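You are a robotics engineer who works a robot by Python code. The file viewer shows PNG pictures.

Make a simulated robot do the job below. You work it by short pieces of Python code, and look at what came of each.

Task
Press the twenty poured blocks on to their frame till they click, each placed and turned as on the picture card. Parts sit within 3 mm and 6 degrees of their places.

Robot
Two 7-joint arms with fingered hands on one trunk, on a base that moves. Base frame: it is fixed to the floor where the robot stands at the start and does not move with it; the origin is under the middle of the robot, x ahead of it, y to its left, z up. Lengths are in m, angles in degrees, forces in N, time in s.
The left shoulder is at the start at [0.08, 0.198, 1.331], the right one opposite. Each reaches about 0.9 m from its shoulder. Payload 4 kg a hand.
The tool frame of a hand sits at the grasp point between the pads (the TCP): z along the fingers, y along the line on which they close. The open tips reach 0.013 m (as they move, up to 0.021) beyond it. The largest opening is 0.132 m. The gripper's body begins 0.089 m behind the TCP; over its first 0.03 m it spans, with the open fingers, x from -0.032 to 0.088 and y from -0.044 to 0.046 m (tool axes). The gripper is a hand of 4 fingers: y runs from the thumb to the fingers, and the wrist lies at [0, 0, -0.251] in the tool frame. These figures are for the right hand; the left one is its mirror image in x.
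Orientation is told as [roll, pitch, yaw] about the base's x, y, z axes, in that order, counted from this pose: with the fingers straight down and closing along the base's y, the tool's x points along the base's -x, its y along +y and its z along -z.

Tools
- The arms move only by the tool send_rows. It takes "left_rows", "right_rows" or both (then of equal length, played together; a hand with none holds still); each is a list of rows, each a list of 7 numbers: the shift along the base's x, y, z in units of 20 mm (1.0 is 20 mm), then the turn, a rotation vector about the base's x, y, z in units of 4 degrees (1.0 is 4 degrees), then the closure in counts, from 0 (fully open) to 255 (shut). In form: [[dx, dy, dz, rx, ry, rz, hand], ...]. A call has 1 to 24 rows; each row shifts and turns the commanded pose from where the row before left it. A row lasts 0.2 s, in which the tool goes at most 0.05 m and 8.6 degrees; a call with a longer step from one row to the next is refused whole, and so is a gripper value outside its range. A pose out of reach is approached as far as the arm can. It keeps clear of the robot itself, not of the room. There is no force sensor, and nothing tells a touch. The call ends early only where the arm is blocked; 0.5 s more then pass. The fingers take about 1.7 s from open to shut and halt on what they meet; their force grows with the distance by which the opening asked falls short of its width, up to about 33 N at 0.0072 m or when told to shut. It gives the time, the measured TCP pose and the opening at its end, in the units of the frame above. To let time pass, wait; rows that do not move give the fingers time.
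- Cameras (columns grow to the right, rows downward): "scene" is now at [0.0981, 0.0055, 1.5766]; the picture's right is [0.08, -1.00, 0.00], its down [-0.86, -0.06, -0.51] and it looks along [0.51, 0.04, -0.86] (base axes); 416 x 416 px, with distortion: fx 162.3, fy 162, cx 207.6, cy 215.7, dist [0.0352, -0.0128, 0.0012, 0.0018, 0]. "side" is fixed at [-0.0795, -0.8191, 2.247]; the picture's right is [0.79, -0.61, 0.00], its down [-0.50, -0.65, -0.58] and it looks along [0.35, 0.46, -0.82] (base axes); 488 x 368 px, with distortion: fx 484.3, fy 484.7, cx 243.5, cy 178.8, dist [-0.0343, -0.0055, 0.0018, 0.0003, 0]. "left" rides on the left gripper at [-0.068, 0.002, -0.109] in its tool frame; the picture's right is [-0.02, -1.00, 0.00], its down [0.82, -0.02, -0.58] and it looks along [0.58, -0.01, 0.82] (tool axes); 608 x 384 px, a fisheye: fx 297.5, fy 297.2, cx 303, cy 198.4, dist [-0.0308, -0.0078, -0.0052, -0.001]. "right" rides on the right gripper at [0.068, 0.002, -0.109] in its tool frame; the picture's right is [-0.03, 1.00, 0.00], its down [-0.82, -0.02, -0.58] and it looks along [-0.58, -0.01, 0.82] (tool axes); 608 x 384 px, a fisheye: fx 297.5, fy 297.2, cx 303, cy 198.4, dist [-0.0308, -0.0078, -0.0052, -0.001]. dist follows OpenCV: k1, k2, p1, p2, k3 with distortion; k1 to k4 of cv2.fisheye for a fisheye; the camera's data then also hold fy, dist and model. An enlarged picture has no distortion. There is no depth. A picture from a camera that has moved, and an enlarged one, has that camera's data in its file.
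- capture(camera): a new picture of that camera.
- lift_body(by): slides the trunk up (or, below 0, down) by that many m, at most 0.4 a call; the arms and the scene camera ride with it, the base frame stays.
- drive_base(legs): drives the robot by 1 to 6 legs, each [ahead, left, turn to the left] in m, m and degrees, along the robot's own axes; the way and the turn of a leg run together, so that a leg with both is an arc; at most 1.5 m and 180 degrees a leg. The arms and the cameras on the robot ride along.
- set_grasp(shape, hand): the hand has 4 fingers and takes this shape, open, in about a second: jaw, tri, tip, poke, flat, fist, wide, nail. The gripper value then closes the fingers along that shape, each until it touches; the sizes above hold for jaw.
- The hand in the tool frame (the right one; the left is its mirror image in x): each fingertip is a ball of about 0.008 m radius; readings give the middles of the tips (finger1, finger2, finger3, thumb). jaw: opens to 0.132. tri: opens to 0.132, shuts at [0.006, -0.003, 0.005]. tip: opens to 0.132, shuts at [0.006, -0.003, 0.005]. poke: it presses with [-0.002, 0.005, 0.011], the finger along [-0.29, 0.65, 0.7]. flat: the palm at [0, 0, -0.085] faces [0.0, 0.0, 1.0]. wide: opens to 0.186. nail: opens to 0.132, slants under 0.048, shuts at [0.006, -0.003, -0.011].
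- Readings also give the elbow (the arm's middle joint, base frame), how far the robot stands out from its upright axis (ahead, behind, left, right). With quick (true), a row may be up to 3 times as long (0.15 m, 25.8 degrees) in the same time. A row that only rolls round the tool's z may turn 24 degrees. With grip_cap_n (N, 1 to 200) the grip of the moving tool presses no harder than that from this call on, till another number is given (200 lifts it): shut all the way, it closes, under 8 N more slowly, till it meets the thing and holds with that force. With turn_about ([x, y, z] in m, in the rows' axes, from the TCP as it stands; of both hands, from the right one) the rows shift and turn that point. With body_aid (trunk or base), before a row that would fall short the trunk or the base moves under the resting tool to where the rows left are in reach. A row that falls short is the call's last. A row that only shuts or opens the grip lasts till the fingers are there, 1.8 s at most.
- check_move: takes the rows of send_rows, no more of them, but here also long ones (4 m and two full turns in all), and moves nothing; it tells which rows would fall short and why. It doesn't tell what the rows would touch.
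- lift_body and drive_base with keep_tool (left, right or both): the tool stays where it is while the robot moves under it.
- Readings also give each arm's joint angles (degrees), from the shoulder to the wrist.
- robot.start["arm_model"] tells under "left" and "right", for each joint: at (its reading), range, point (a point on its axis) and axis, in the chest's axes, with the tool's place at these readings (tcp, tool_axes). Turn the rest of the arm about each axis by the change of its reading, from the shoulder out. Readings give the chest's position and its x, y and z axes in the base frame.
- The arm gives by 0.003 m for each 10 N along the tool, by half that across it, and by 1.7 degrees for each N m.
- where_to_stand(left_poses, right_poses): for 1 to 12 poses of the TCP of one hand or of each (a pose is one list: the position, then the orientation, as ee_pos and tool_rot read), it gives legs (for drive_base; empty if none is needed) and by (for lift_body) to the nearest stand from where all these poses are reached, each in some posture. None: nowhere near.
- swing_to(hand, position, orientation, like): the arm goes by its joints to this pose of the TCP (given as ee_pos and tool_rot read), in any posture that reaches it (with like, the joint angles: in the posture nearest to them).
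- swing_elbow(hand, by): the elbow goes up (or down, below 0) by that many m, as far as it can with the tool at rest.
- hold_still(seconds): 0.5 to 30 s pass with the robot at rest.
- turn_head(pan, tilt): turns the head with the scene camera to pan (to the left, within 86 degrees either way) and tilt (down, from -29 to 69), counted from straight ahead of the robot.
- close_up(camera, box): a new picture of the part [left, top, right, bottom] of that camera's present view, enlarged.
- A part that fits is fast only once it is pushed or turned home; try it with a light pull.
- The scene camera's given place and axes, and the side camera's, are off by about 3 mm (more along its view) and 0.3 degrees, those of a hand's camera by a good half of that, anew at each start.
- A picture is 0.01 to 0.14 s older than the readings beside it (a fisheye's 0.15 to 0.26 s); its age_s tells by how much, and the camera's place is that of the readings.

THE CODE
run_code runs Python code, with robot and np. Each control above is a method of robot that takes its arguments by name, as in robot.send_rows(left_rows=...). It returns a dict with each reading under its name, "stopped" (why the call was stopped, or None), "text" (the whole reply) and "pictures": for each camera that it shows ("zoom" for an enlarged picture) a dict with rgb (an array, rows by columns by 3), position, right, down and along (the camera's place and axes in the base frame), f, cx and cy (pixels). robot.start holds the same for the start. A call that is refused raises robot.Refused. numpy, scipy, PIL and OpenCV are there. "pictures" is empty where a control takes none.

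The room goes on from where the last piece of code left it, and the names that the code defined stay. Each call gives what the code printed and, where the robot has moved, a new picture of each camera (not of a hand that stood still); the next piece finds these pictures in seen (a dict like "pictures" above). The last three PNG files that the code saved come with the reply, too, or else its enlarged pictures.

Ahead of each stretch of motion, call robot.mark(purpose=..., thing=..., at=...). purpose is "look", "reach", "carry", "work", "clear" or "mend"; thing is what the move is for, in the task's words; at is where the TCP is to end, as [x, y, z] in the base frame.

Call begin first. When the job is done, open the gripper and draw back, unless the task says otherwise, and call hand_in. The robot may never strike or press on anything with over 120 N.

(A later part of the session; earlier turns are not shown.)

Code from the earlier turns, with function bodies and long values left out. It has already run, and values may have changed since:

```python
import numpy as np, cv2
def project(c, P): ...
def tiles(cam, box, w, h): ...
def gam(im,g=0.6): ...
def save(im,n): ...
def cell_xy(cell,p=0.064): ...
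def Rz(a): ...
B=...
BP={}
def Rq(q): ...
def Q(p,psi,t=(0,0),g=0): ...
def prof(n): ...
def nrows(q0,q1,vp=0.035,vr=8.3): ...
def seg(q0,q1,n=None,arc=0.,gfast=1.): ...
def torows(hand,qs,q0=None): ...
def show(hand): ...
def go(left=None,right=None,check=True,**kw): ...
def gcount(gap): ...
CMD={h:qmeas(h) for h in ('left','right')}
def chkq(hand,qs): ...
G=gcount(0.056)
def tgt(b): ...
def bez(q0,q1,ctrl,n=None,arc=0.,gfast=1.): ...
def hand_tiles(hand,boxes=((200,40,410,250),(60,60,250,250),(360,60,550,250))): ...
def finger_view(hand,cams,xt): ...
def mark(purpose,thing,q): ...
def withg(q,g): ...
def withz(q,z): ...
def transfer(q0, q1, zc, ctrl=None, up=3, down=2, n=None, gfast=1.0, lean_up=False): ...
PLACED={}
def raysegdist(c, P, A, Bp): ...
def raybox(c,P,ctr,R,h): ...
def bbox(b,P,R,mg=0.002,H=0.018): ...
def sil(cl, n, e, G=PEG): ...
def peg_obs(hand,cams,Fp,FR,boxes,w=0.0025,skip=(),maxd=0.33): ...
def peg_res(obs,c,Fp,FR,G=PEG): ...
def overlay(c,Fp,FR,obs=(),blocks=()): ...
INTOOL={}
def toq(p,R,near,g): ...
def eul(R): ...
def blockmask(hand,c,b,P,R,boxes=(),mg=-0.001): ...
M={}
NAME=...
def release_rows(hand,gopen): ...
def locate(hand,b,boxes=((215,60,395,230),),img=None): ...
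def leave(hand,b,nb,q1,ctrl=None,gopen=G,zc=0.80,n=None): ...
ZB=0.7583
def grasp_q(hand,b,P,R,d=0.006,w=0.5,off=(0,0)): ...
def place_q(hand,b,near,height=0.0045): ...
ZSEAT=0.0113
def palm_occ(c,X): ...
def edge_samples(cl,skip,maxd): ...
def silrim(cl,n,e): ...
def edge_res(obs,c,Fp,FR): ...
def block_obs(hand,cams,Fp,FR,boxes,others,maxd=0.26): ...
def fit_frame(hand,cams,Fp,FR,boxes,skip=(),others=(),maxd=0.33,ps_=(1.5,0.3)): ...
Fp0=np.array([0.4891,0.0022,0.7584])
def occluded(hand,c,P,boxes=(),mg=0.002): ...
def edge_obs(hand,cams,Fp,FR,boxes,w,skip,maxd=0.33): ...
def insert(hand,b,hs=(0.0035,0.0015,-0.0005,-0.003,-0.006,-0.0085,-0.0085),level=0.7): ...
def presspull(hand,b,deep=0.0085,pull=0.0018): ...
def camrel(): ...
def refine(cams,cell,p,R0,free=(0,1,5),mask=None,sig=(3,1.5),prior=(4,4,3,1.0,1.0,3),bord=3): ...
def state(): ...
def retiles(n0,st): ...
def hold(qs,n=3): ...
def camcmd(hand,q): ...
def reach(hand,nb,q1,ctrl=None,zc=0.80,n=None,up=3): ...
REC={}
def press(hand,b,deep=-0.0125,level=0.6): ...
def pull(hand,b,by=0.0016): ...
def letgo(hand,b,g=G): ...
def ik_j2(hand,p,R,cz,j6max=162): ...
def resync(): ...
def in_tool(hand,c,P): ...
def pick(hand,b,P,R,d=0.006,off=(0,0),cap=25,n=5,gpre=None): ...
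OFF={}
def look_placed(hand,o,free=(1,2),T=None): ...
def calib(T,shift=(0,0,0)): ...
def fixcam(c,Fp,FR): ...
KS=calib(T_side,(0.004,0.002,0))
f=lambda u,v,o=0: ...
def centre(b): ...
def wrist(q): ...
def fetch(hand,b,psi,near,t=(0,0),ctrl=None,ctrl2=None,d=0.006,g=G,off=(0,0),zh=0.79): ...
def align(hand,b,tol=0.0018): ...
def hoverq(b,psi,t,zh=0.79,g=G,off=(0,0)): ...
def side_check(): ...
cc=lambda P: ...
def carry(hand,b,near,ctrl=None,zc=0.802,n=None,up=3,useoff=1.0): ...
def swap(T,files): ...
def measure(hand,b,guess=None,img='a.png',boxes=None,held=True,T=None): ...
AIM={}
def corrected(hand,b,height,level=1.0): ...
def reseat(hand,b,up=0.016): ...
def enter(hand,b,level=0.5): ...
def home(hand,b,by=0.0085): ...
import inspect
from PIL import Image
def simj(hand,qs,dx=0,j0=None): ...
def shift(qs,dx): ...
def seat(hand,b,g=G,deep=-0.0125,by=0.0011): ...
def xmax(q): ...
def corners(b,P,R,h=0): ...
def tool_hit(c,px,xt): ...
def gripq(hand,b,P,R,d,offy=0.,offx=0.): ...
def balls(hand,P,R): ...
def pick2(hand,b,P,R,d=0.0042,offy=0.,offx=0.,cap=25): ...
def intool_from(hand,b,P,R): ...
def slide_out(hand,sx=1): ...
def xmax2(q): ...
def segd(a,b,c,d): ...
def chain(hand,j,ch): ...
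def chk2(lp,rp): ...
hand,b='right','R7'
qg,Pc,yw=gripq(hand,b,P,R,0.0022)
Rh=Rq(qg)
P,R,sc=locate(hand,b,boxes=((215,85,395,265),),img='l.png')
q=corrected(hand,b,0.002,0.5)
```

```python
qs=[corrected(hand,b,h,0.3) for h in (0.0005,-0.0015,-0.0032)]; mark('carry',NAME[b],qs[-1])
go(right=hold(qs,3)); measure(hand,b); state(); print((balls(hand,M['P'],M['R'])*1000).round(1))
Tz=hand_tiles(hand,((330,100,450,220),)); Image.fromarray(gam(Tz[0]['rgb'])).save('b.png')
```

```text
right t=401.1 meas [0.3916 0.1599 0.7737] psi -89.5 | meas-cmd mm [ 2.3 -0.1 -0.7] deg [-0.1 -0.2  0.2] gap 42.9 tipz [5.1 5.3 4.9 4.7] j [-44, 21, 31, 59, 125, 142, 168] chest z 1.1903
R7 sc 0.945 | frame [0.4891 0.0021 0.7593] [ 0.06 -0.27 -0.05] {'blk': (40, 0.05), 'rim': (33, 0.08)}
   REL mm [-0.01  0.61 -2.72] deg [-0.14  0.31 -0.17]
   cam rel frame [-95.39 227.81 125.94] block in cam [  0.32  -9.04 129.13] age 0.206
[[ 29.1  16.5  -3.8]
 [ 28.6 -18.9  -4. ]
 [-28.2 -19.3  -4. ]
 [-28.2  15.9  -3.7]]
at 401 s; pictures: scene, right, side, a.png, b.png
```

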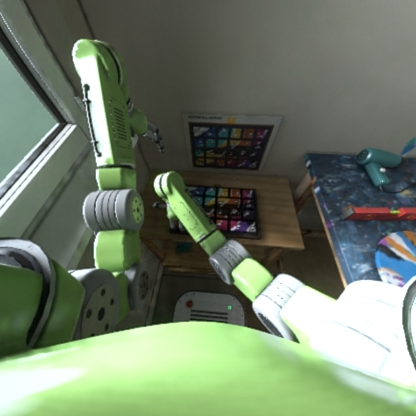

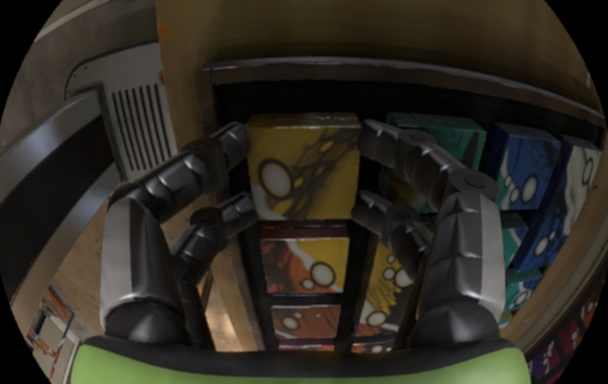

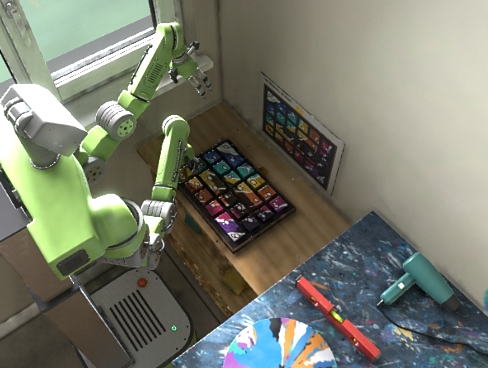

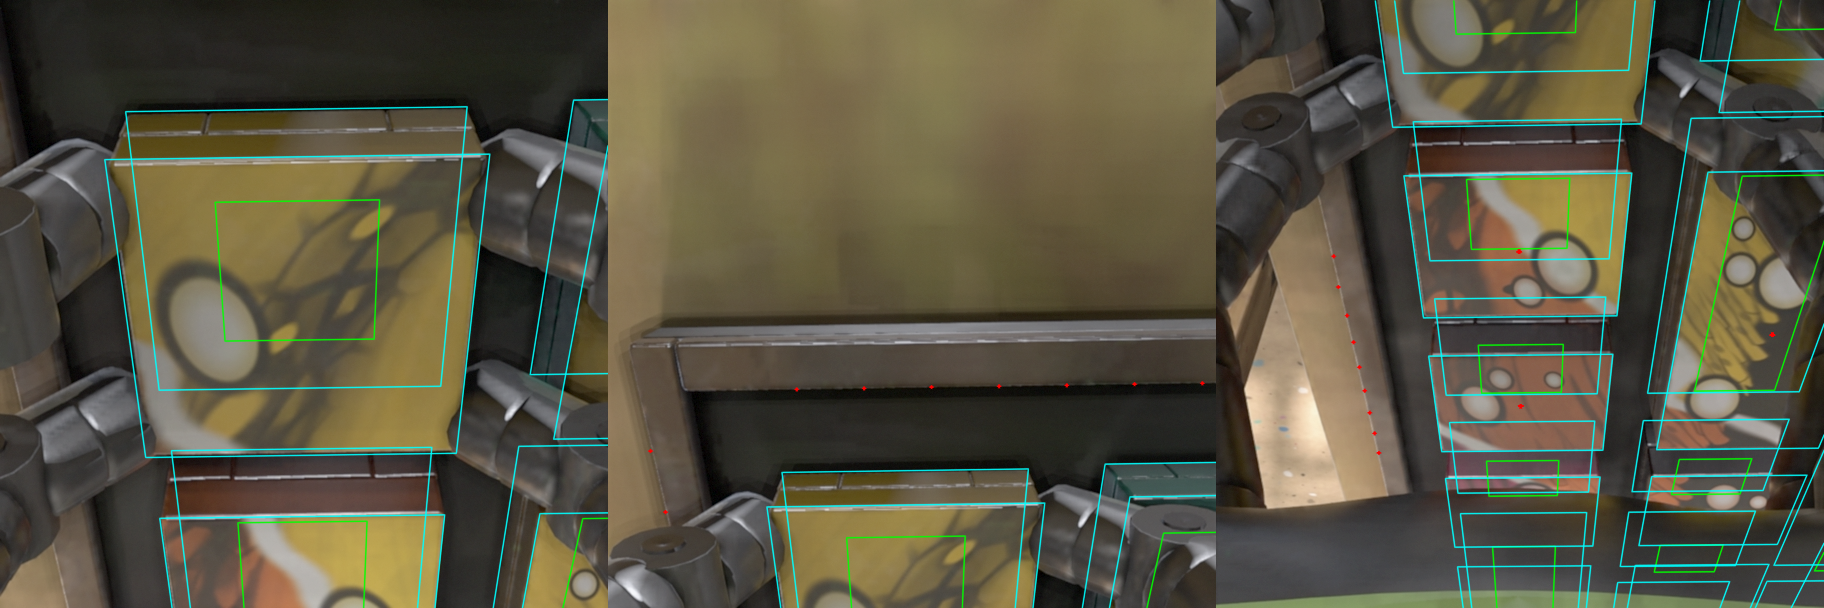

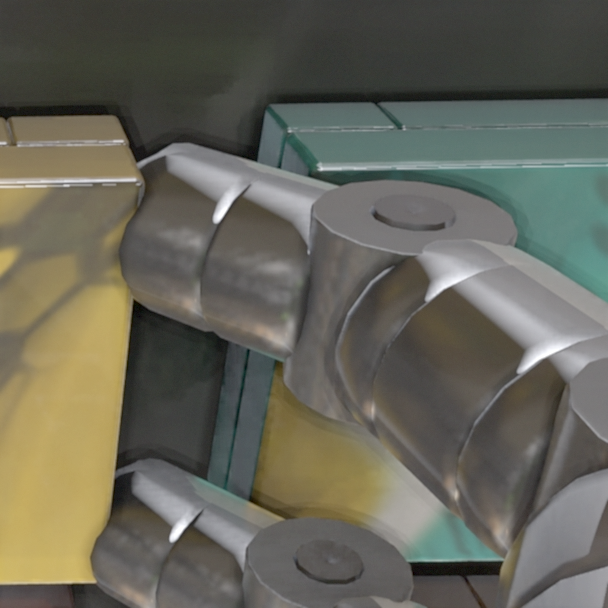

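```python
q0=CMD[hand].copy(); QH=q0.copy(); qo=withg(q0,162); qo[0]-=0.0005; mark('clear',NAME[b],qo)
gs=(M['P']-[0,0,0.002],M['R'])
go(right=[qo,qo])
measure(hand,b,guess=gs,held=False); state(); print((balls(hand,M['P'],M['R'])*1000).round(1)); REST7=M['rel'].copy()
```

```text
right t=402.0 meas [0.3906 0.1596 0.7739] psi -89.5 | meas-cmd mm [ 1.8 -0.4 -0.5] deg [-0.1 -0.2  0.2] gap 47.5 tipz [4.6 5.1 4.4 5.3] j [-44, 20, 31, 59, 124, 142, 168] chest z 1.1903
R7 sc 0.948 | frame [0.4894 0.001  0.7568] [ 0.06 -0.04 -0.07] {'blk': (40, 0.04), 'rim': (33, 0.1)}
   REL mm [-0.61  0.52 -3.77] deg [ 0.34 -1.2  -0.45]
   cam rel frame [-96.5  227.45 125.98] block in cam [ 8.0000e-02 -9.8300e+00  1.2995e+02] age 0.206
[[ 31.2  17.3  -3. ]
 [ 30.9 -18.9  -3.3]
 [-30.6 -20.5  -1.5]
 [-31.8  16.6  -2.7]]
at 402 s; pictures: scene, right, side, a.png
```

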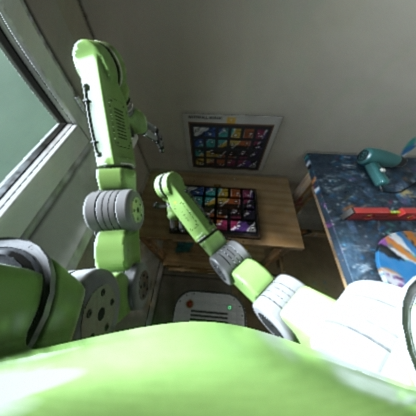

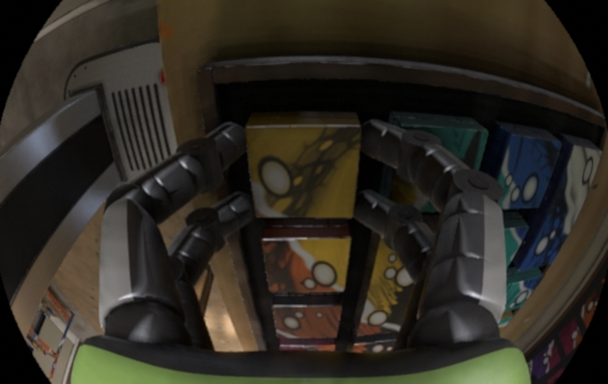

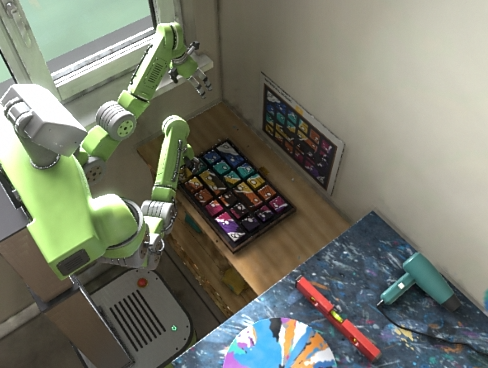

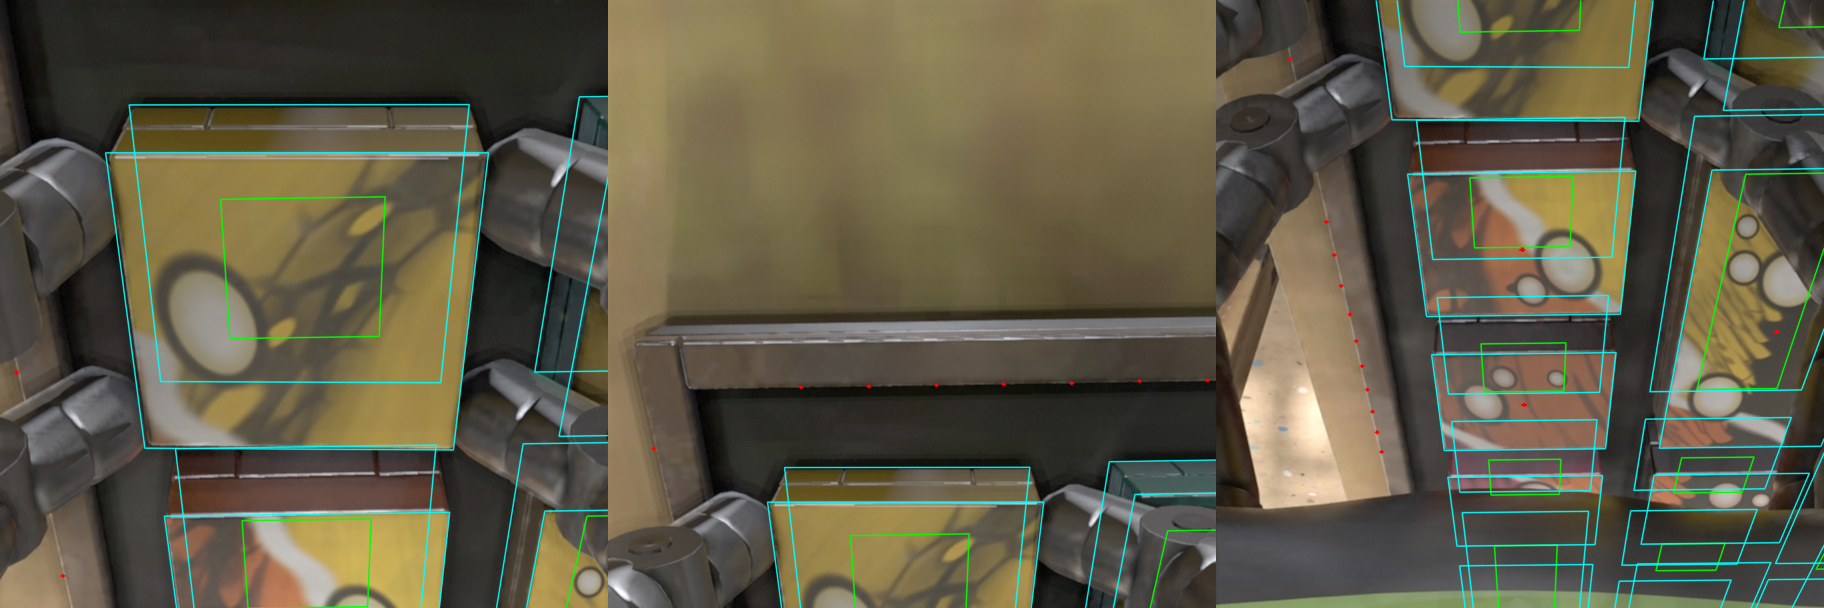

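```python
q=CMD[hand].copy(); rows=[]
for dx,dz,g in((0.0002,0.0014,162),(0.0,0.0022,155),(0.0,0.003,155),(0.0004,0.008,155),(0.0005,0.0135,155)):
    v=q.copy(); v[0]+=dx; v[2]+=dz; v[6]=g; rows.append(v)
mark('clear',NAME[b],rows[-1]); gs=(M['P']-[0,0,0.001],M['R'])
go(right=hold(rows,2))
measure(hand,b,guess=gs,held=False); state(); print((balls(hand,M['P'],M['R'])*1000).round(1)); REST7=M['rel'].copy()
```

```text
right t=403.7 meas [0.3919 0.1599 0.7871] psi -89.5 | meas-cmd mm [ 2.6 -0.1 -0.8] deg [-0.1 -0.2  0.3] gap 52.0 tipz [5.2 5.2 5.  4.7] j [-44, 20, 33, 58, 122, 145, 166] chest z 1.1903
R7 sc 0.945 | frame [0.4896 0.0021 0.7593] [-0.04 -0.07 -0.04] {'blk': (40, 0.03), 'rim': (37, 0.08)}
   REL mm [-0.16  0.54 -4.72] deg [-0.03 -0.48 -0.47]
   cam rel frame [-95.54 227.66 138.55] block in cam [  0.16 -17.57 141.02] age 0.206
[[ 33.6  17.5  10.2]
 [ 34.3 -18.4  10.2]
 [-34.  -19.5  10.8]
 [-34.1  16.1  11.1]]
at 404 s; pictures: scene, right, side, a.png
```

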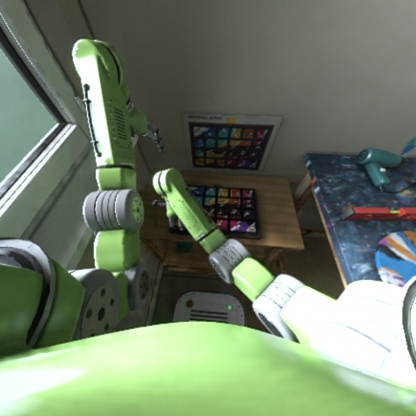

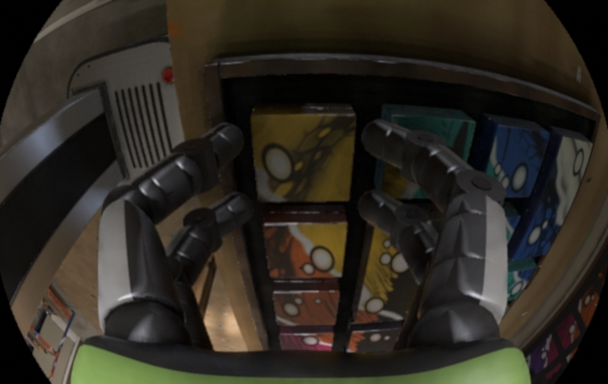

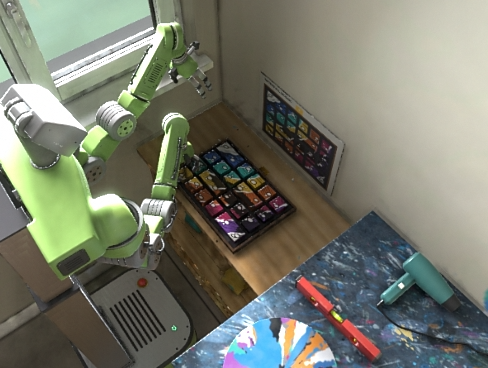

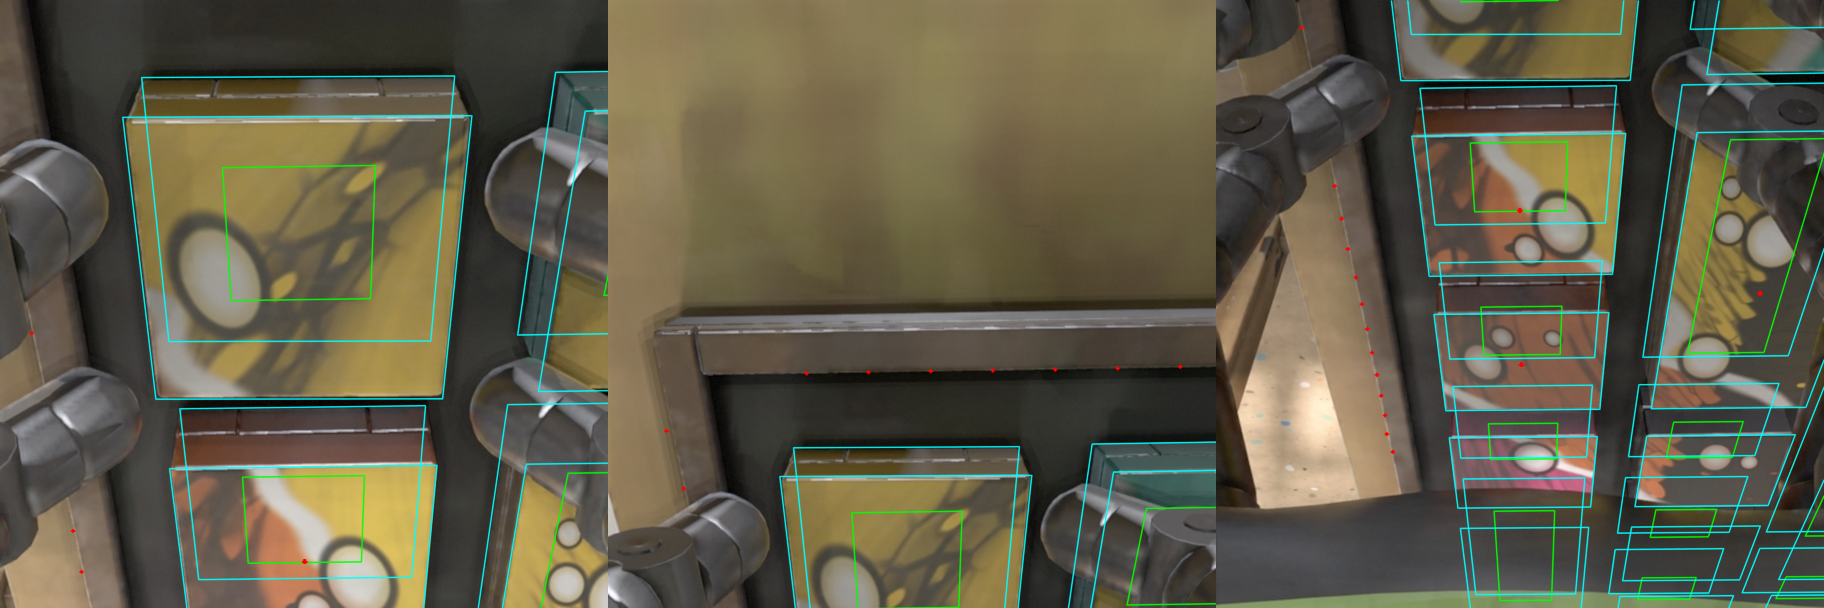

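```python
q=CMD[hand].copy(); QT=q.copy(); qc=withg(q,255); qc[1]+=0.0005
zs=[0.7855,0.783,0.780,0.7773]; rows=[withg(q,255)]+[withz(qc,z) for z in zs]
mark('work',NAME[b],rows[-1]); gs=(M['P']-[0,0,0.001],M['R'])
go(right=hold(rows,2),grip_cap_n=15)
measure(hand,b,guess=gs,held=False); state(); print((balls(hand,M['P'],M['R'])*1000).round(1))
```

```text
right t=407.1 meas [0.392  0.1615 0.7843] psi -89.5 | meas-cmd mm [2.7 1.  7. ] deg [-0.1 -0.2 -0.2] gap 0.0 tipz [4.9 4.5 4.8 5. ] j [-44, 21, 32, 58, 123, 143, 167] chest z 1.1891
R7 sc 0.381 | frame [0.4895 0.0008 0.7582] [ 0.   -0.17 -0.13] {'blk': (40, 0.04), 'rim': (33, 0.07)}
   REL mm [ 0.22  3.2  -3.14] deg [0.51 0.31 0.  ]
   cam rel frame [-94.97 228.35 136.08] block in cam [ -1.   -16.69 136.67] age 0.206
[[  4.5  16.    6.6]
 [  5.2 -21.2   7.4]
 [ -4.4 -21.3   6.9]
 [ -5.9  15.3   6.4]]
at 407 s; pictures: scene, right, side, a.png
```

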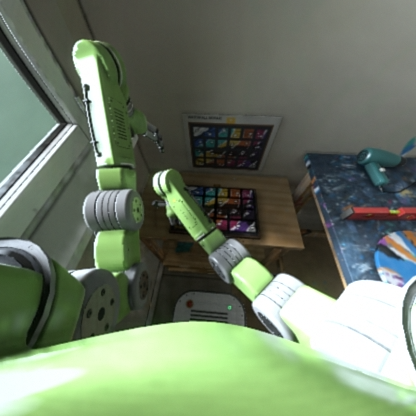

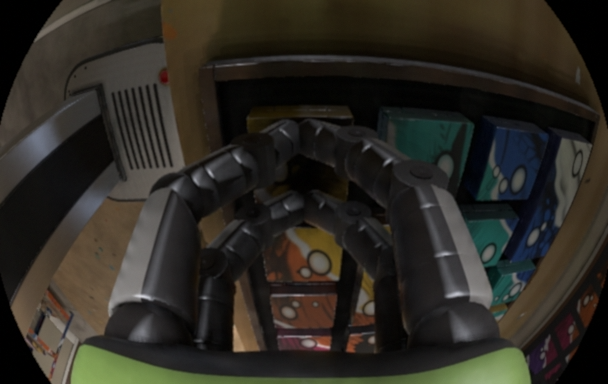

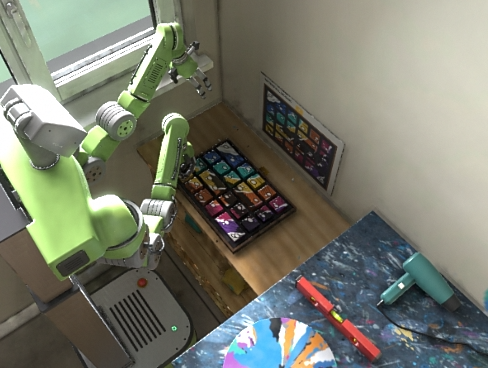

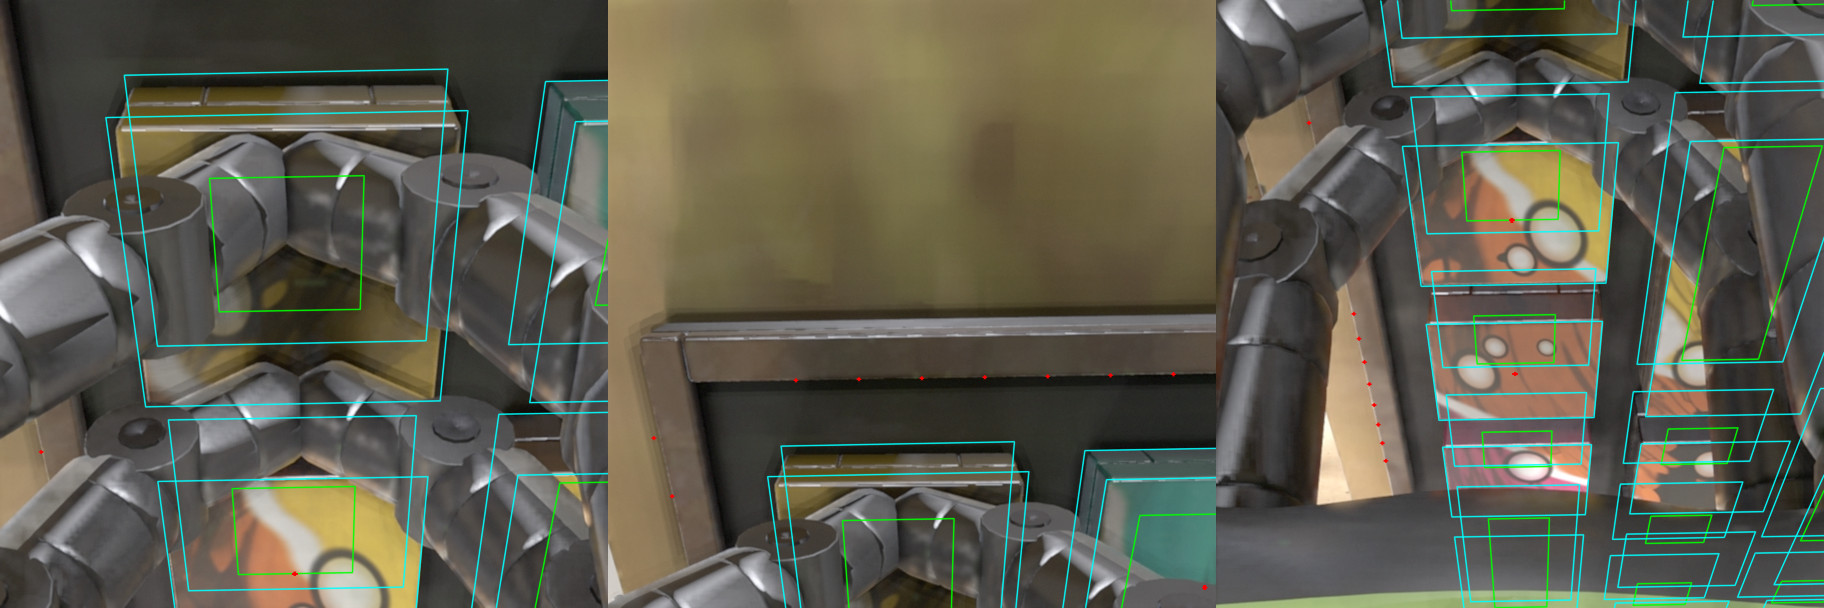

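```python
Fp,FR=M['Fp'],M['FR']; c=M['T'][0]; ims=[]
for z in(-0.00472,-0.0058):
    Pz=Fp+FR@np.r_[cell_xy(B[b][0])+[-0.00016,0.00054],z+0.018]
    print(z,project(c,corners(b,Pz,FR)).round(1).tolist(),project(c,corners(b,Pz,FR,-0.018)).round(1).tolist())
    ims.append(overlay(c,Fp,FR,(),[(b,Pz,FR)])[40:200,90:490])
Image.fromarray(np.vstack(ims)).resize((1200,960),Image.LANCZOS).save('b.png')
```

```text
-0.00472 [[145.0, 413.3], [434.7, 408.3], [460.2, 124.4], [106.6, 130.5]] [[157.3, 353.7], [421.7, 349.1], [441.9, 83.3], [125.3, 88.7]]
-0.0058 [[145.8, 409.4], [433.9, 404.4], [459.0, 121.7], [107.8, 127.7]] [[158.0, 350.4], [420.9, 345.9], [440.9, 81.1], [126.3, 86.5]]
at 407 s; pictures: b.png
```

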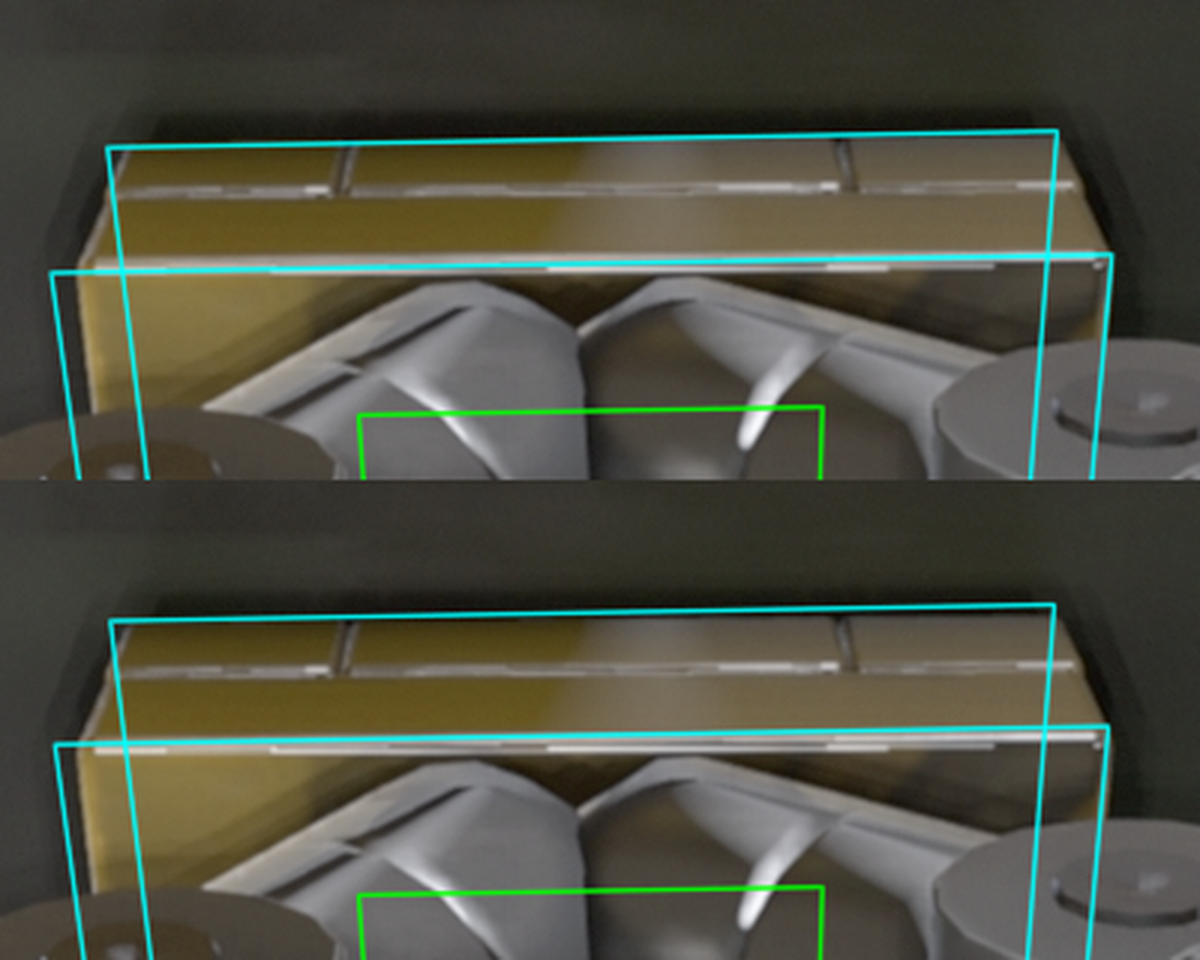

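```python
q=CMD[hand].copy(); rows=[withz(q,0.783),withz(q,0.790),withg(withz(q,0.795),200),withg(withz(q,0.797),G)]
mark('clear',NAME[b],rows[-1]); go(right=hold(rows,3))
gs=(Fp0+np.r_[cell_xy(B[b][0]),ZSEAT]+[0,0,0.001],np.eye(3))
measure(hand,b,guess=gs,held=False); state(); print('rest was',(REST7*1000).round(2))
```

```text
right t=408.7 meas [0.3915 0.1607 0.796 ] psi -89.5 | meas-cmd mm [ 2.2  0.2 -1. ] deg [-0.1 -0.2  0.3] gap 55.5 tipz [5.6 5.  5.2 5. ] j [-44, 20, 35, 58, 120, 147, 164] chest z 1.1910
R7 sc 0.949 | frame [0.4898 0.0019 0.7573] [ 0.07 -0.18 -0.02] {'blk': (40, 0.03), 'rim': (38, 0.1)}
   REL mm [ 0.03  0.69 -5.67] deg [-0.01  0.13 -0.79]
   cam rel frame [-95.75 228.19 148.26] block in cam [  0.77 -23.41 149.95] age 0.206
rest was [-0.16  0.54 -4.72]
at 409 s; pictures: scene, right, side, a.png
```

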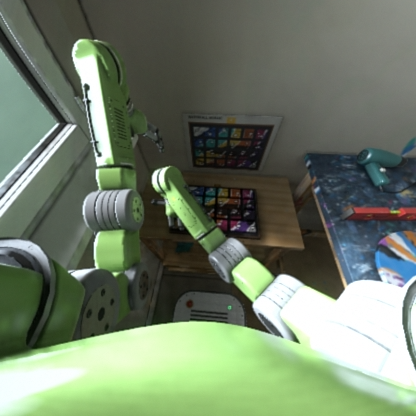

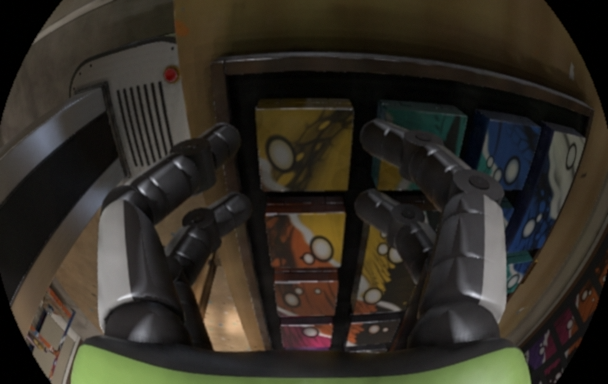

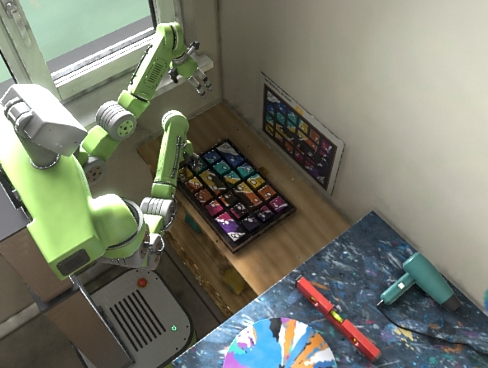

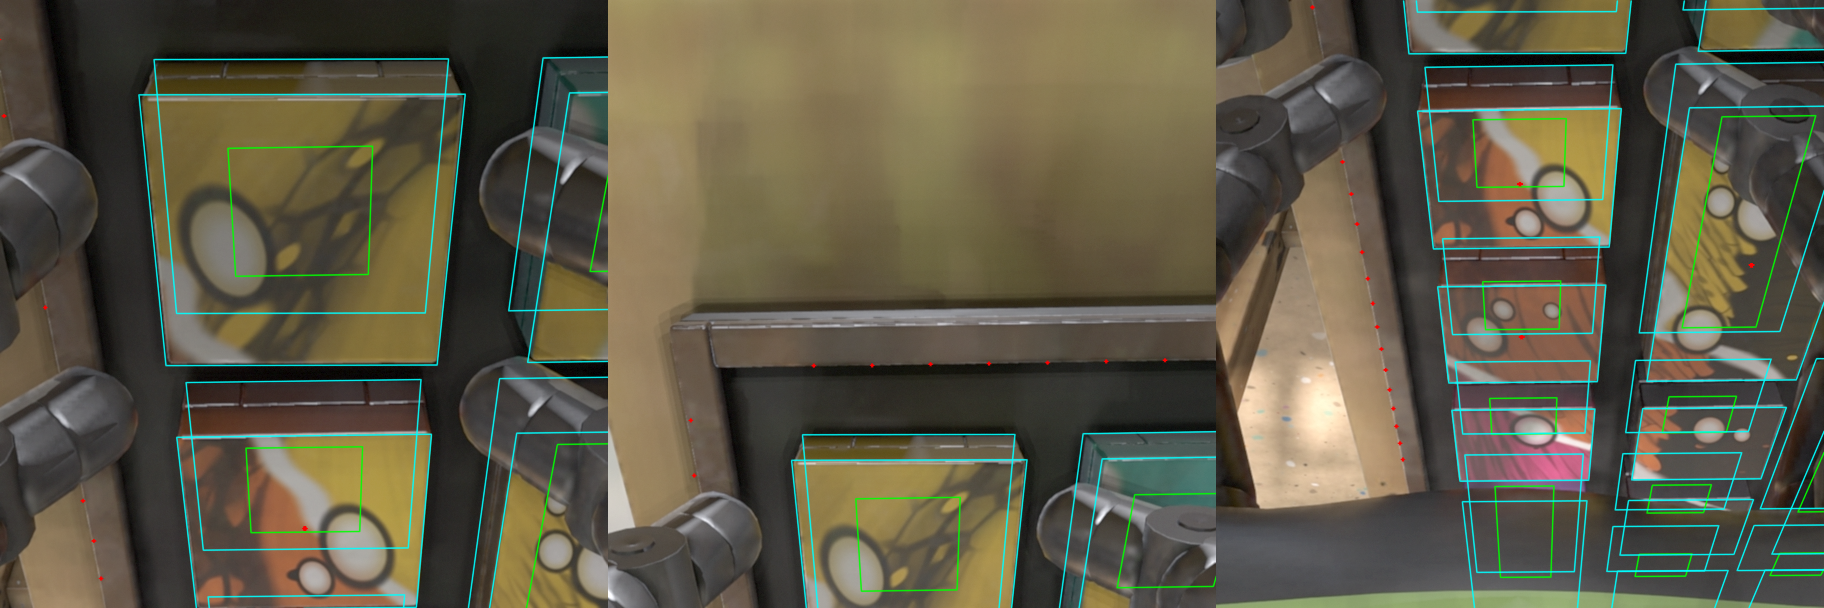

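```python
PLACED['R7']=M['rel'].copy(); M7=dict(M)
print(ZSEAT)
for k in('R4','L3','R1'):
    Ts=REC[k]['T']; print(k,len(Ts))
ims=[gam(REC['R4']['T'][3]['rgb']),gam(REC['L3']['T'][4]['rgb']),gam(REC['L3']['T'][6]['rgb'])]
save(np.hstack(ims),'b.png')
```

```text
0.0113
R4 7
L3 7
R1 7
at 409 s; pictures: b.png
```

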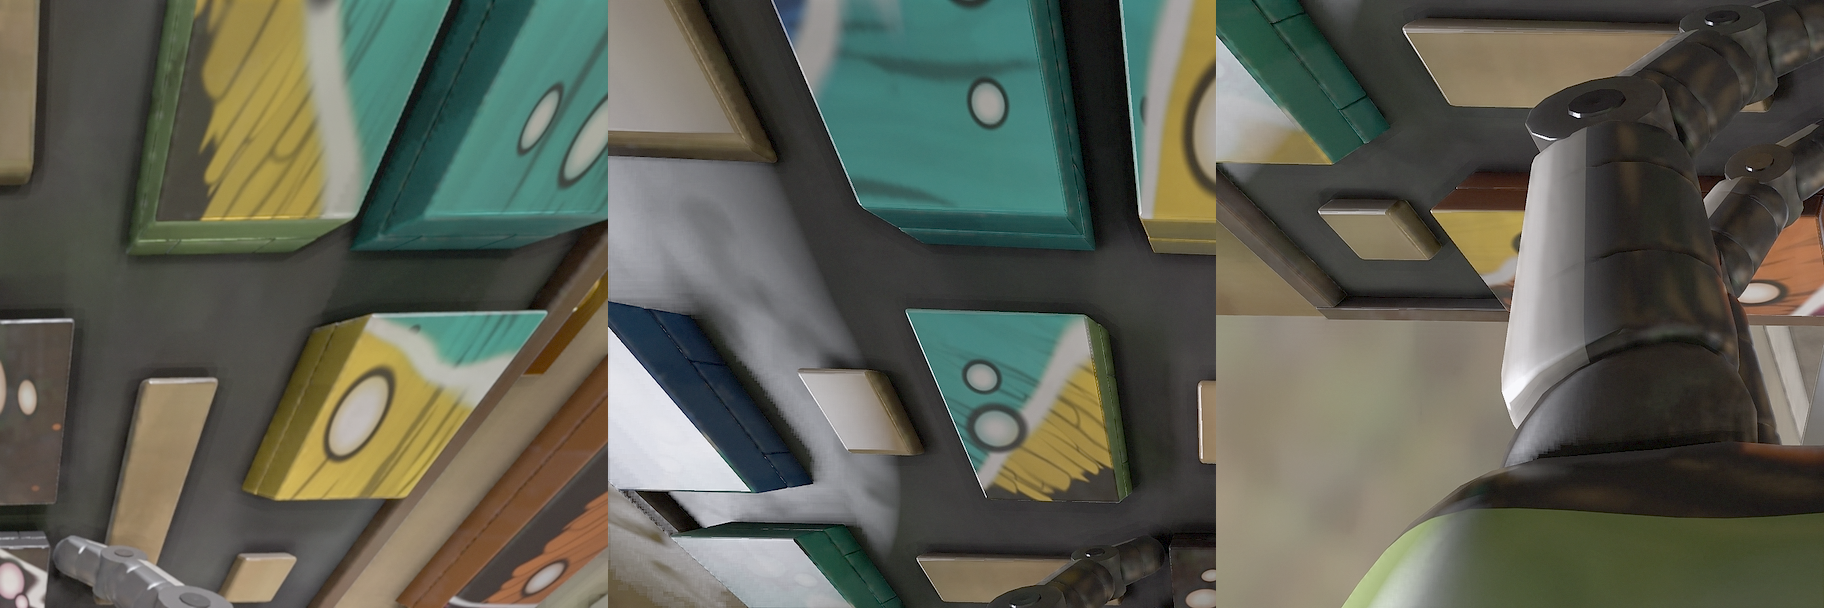

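```python
def face(c,C,tg,zr,L,res=0.0001):
    s=np.arange(-L,L,res); z=np.arange(zr[1],zr[0],-res)
    X=C[None,None]+s[None,:,None]*np.array(tg)+z[:,None,None]*np.array([0,0,1.]); u=project(c,X).astype(np.float32)
    return cv2.remap(c['rgb'],u[...,0],u[...,1],cv2.INTER_CUBIC),z
Fq=np.array([0.4896,-0.0001,0.7597]); c=REC['L3']['T'][4]; c2=REC['L3']['T'][6]; out=[]
for cam,cell,h in((c,(1,1,1),0.012),(c,(1,0,1),0.0236),(c2,(3,0,1),0.012),(c2,(2,0,1),0.0236)):
    im,z=face(cam,Fq+np.r_[cell_xy(cell)+[0,-h],0],(1,0,0),(-0.012,0.015),0.014); im=gam(im).copy()
    for zz in np.arange(-0.010,0.0141,0.002):
        r_=int(round((0.015-zz)/0.0001)); im[r_,:12 if abs(zz)>1e-6 else 40]=(255,0,0)
    out.append(im)
Image.fromarray(np.hstack(out)).resize((1680,405),Image.LANCZOS).save('b.png')
import re; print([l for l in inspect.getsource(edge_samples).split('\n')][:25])
```

```text
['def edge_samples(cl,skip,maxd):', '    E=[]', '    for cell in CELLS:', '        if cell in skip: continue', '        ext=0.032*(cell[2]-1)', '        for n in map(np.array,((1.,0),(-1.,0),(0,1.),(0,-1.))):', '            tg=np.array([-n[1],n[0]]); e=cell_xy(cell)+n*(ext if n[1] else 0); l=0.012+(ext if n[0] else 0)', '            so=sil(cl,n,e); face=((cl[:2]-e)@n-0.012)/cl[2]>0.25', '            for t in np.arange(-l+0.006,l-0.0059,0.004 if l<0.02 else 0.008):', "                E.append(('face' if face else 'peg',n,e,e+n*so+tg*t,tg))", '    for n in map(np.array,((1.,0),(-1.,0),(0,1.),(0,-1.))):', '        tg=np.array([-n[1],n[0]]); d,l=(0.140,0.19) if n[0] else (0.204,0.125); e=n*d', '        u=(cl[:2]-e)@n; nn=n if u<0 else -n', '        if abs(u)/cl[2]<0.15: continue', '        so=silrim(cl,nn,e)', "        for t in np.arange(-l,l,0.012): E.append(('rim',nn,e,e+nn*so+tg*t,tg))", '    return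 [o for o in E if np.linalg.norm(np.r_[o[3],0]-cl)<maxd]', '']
at 409 s; pictures: b.png
```

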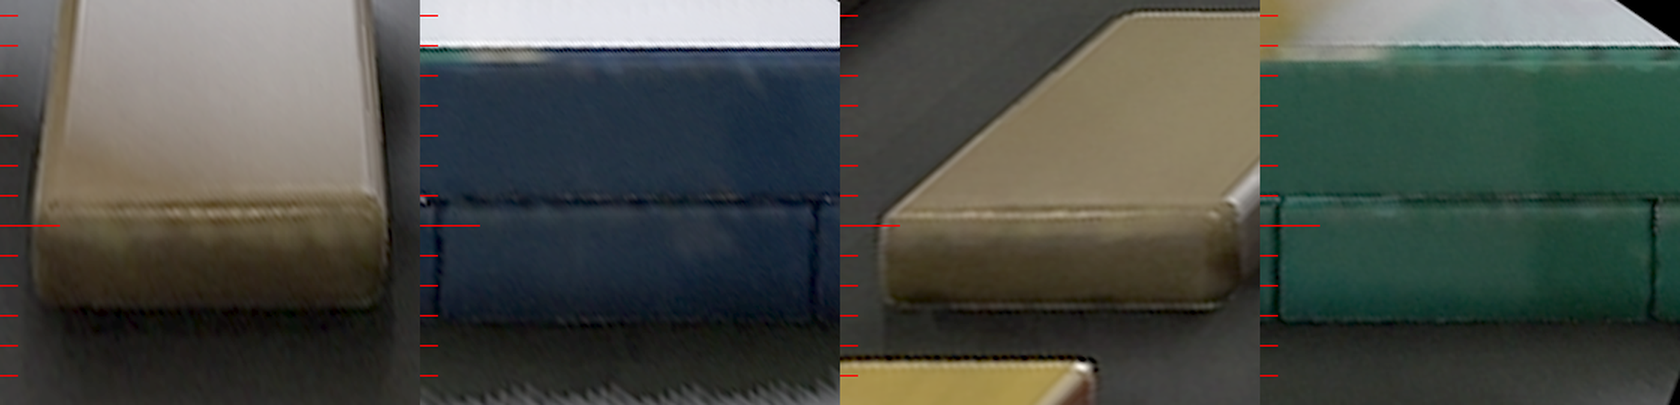

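```python
q0=CMD['right'].copy(); q1=Q([0.42,-0.335,0.86],-85,g=0); mark('clear',NAME['R7'],q1)
u0=withz(q0,0.812)
go(right=[u0]+bez(u0,q1,(0.44,-0.09),gfast=1.0))
T=side_check()
s=robot.close_up(camera='side',box=[160,125,310,265])['pictures']['zoom']['rgb']; Image.fromarray(s).save('s.png')
c=robot.close_up(camera='scene',box=[150,105,290,250])['pictures']['zoom']['rgb']; Image.fromarray(gam(c)).resize((832,832),Image.LANCZOS).save('c.png')
```

```text
right t=412.9 meas [ 0.4219 -0.3344  0.8593] psi -85.3 | meas-cmd mm [ 1.9  0.6 -0.7] deg [-0.3  0.1  0.1] gap 131.2 tipz [5.5 6.7 5.2 5.1] j [19, -12, 84, 46, 110, 159, 86] chest z 1.1908
R5 [-0.72 -0.7 ] 0.1 (0.99)
R3 [-0.51 -0.71] 0.2 (0.98)
R6 [-0.89 -0.3 ] -0.1 (0.99)
L8 [-0.59 -0.83] -0.0 (0.99)
L7 [-0.65 -0.75] -0.1 (0.99)
L4 [-0.61 -0.31] -0.1 (0.98)
L5 [ 0.2  -0.98] 0.1 (0.99)
L2 [-0.5  -1.07] -0.1 (0.99)
L3 [-0.73 -0.48] 0.5 (0.99)
R1 [-0.37 -1.14] -0.2 (0.98)
R4 [-0.56 -0.41] 0.1 (0.99)
L1 [-0.72 -0.84] 0.1 (1.00)
F1 [-0.35 -1.25] 0.2 (0.99)
F2 [-0.57 -0.85] -0.2 (0.99)
F3 [-0.81 -0.71] -0.1 (0.99)
R7 [-0.65 -0.65] -0.9 (0.95)
at 413 s; pictures: scene, right, side, s.png, c.png
```

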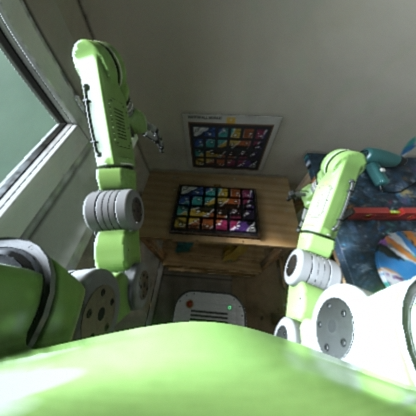

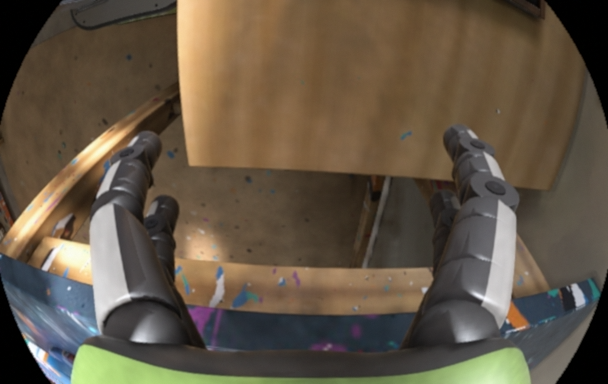

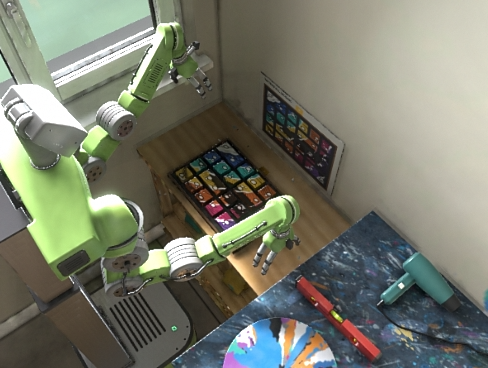

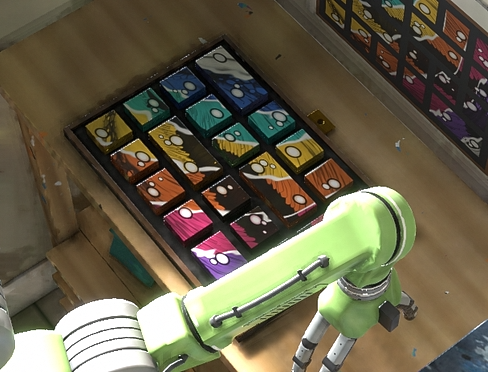

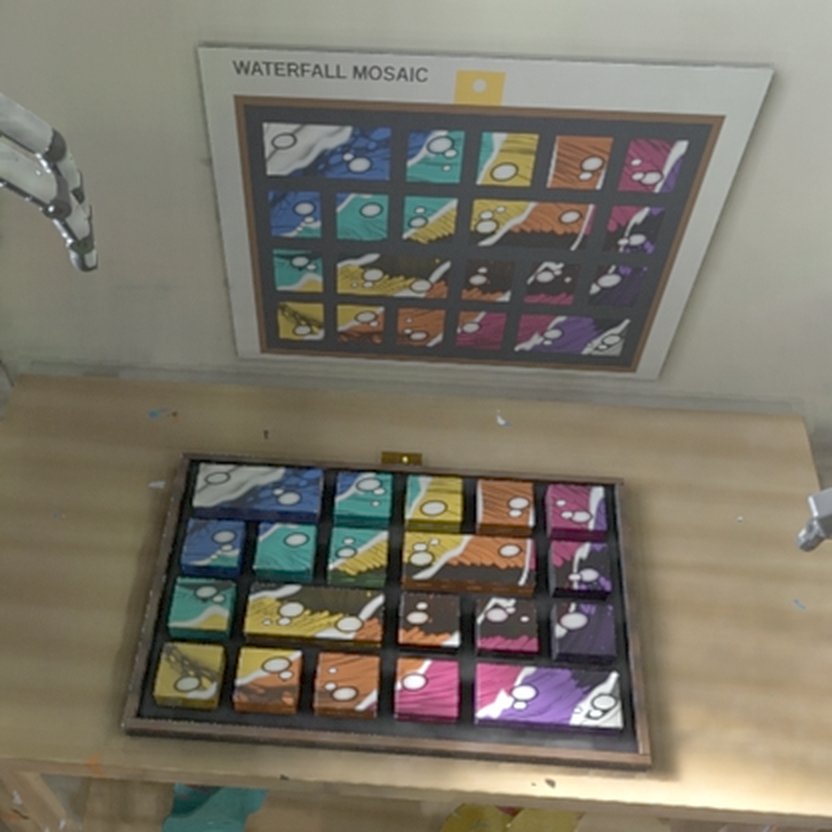

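```python
def offsets(T,names,pre=True):
    c=T[0]['position']; out={}
    Fp,FR=KS
    for o in names:
        P0=Fp+FR@np.r_[cell_xy(B[o][0]),ZSEAT]
        P,R,sc=refine(T,B[o][0],P0,FR,free=(0,1,5),sig=(10,5,2.5))
        d=P0-c; out[o]=((P-P0)[:2]*1000,-d[:2]/d[2],sc)
    return out
names=list(PLACED)
Ts=tiles('side',[175,120,310,265],82,62); Os=offsets(Ts,names)
Tc=tiles('scene',[165,178,268,240],72,72); Oc=offsets(Tc,names)
Tl=tiles('left',[320,90,460,280],102,102); Ol=offsets(Tl,['L5','R7','L2','R5','F1','R1','F2','R6'])
for o in names:
    print(o,'side',Os[o][0].round(2),'%.2f'%Os[o][2],'scene',Oc[o][0].round(2),'%.2f'%Oc[o][2],('left %s %.2f'%(Ol[o][0].round(2),Ol[o][2])) if o in Ol else '')
print(Os['L5'][1],Oc['L5'][1],Ol['L5'][1])
import os; fs=sorted(os.listdir('.')); print(len(fs),fs[-30:])
```

```text
R5 side [-0.72 -0.71] 0.99 scene [-5.7  -2.81] 0.99 left [-2.5   1.16] 0.99
R0 side [15.08 18.07] 0.11 scene [-7.17 -2.21] 0.99 
R3 side [-0.51 -0.71] 0.98 scene [-6.99 -3.36] 0.98 
R2 side [10.55 -7.15] 0.08 scene [-7.65 -2.58] 0.99 
R6 side [-0.89 -0.28] 0.99 scene [-5.95 -2.16] 0.99 left [-2.75  2.15] 0.98
L8 side [-0.58 -0.83] 1.00 scene [-7.07 -3.12] 0.98 
L6 side [-16.79   4.74] 0.41 scene [-6.68 -2.05] 0.99 
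L7 side [-0.65 -0.75] 0.99 scene [-6.5  -3.09] 0.99 
L4 side [-0.6  -0.31] 0.98 scene [-5.9  -2.15] 0.99 
L5 side [ 0.2  -0.97] 1.00 scene [-5.07 -3.41] 0.99 left [-2.24  0.34] 0.99
L2 side [-0.5  -1.06] 1.00 scene [-6.1  -3.79] 0.99 left [-3.73  0.12] 0.98
L3 side [-0.74 -0.48] 0.99 scene [-6.36 -2.39] 0.99 
R1 side [-0.36 -1.14] 0.98 scene [-6.36 -3.66] 0.99 left [-3.98  0.92] 0.98
R4 side [-0.56 -0.42] 0.99 scene [-6.46 -2.19] 0.99 
L1 side [-0.71 -0.84] 1.00 scene [-7.33 -2.85] 0.98 
F1 side [-0.35 -1.25] 0.99 scene [-6.63 -4.11] 0.98 left [-4.63  0.37] 0.96
F2 side [-0.56 -0.85] 0.99 scene [-5.92 -3.07] 0.99 left [-3.01  1.11] 0.53
F3 side [-0.8  -0.72] 0.99 scene [-7.04 -2.61] 0.98 
F4 side [-1.02 -0.48] 0.55 scene [-6.36 -1.79] 0.97 
R7 side [-0.66 -0.61] 0.95 scene [-5.31 -2.98] 0.99 left [-2.16  0.41] 0.98
[0.36643438 0.66686892] [0.63474777 0.23702755] [-0.28519782 -0.32747818]
14 ['.link', '.mark', '.new', '.shown', 'a.png', 'b.png', 'c.png', 'l.png', 'now.json', 'pics', 'printed.txt', 'r.png', 's.png', 'w.png']
at 413 s; pictures: 1676_zoom.png, 1677_zoom.png, 1678_zoom.png
```

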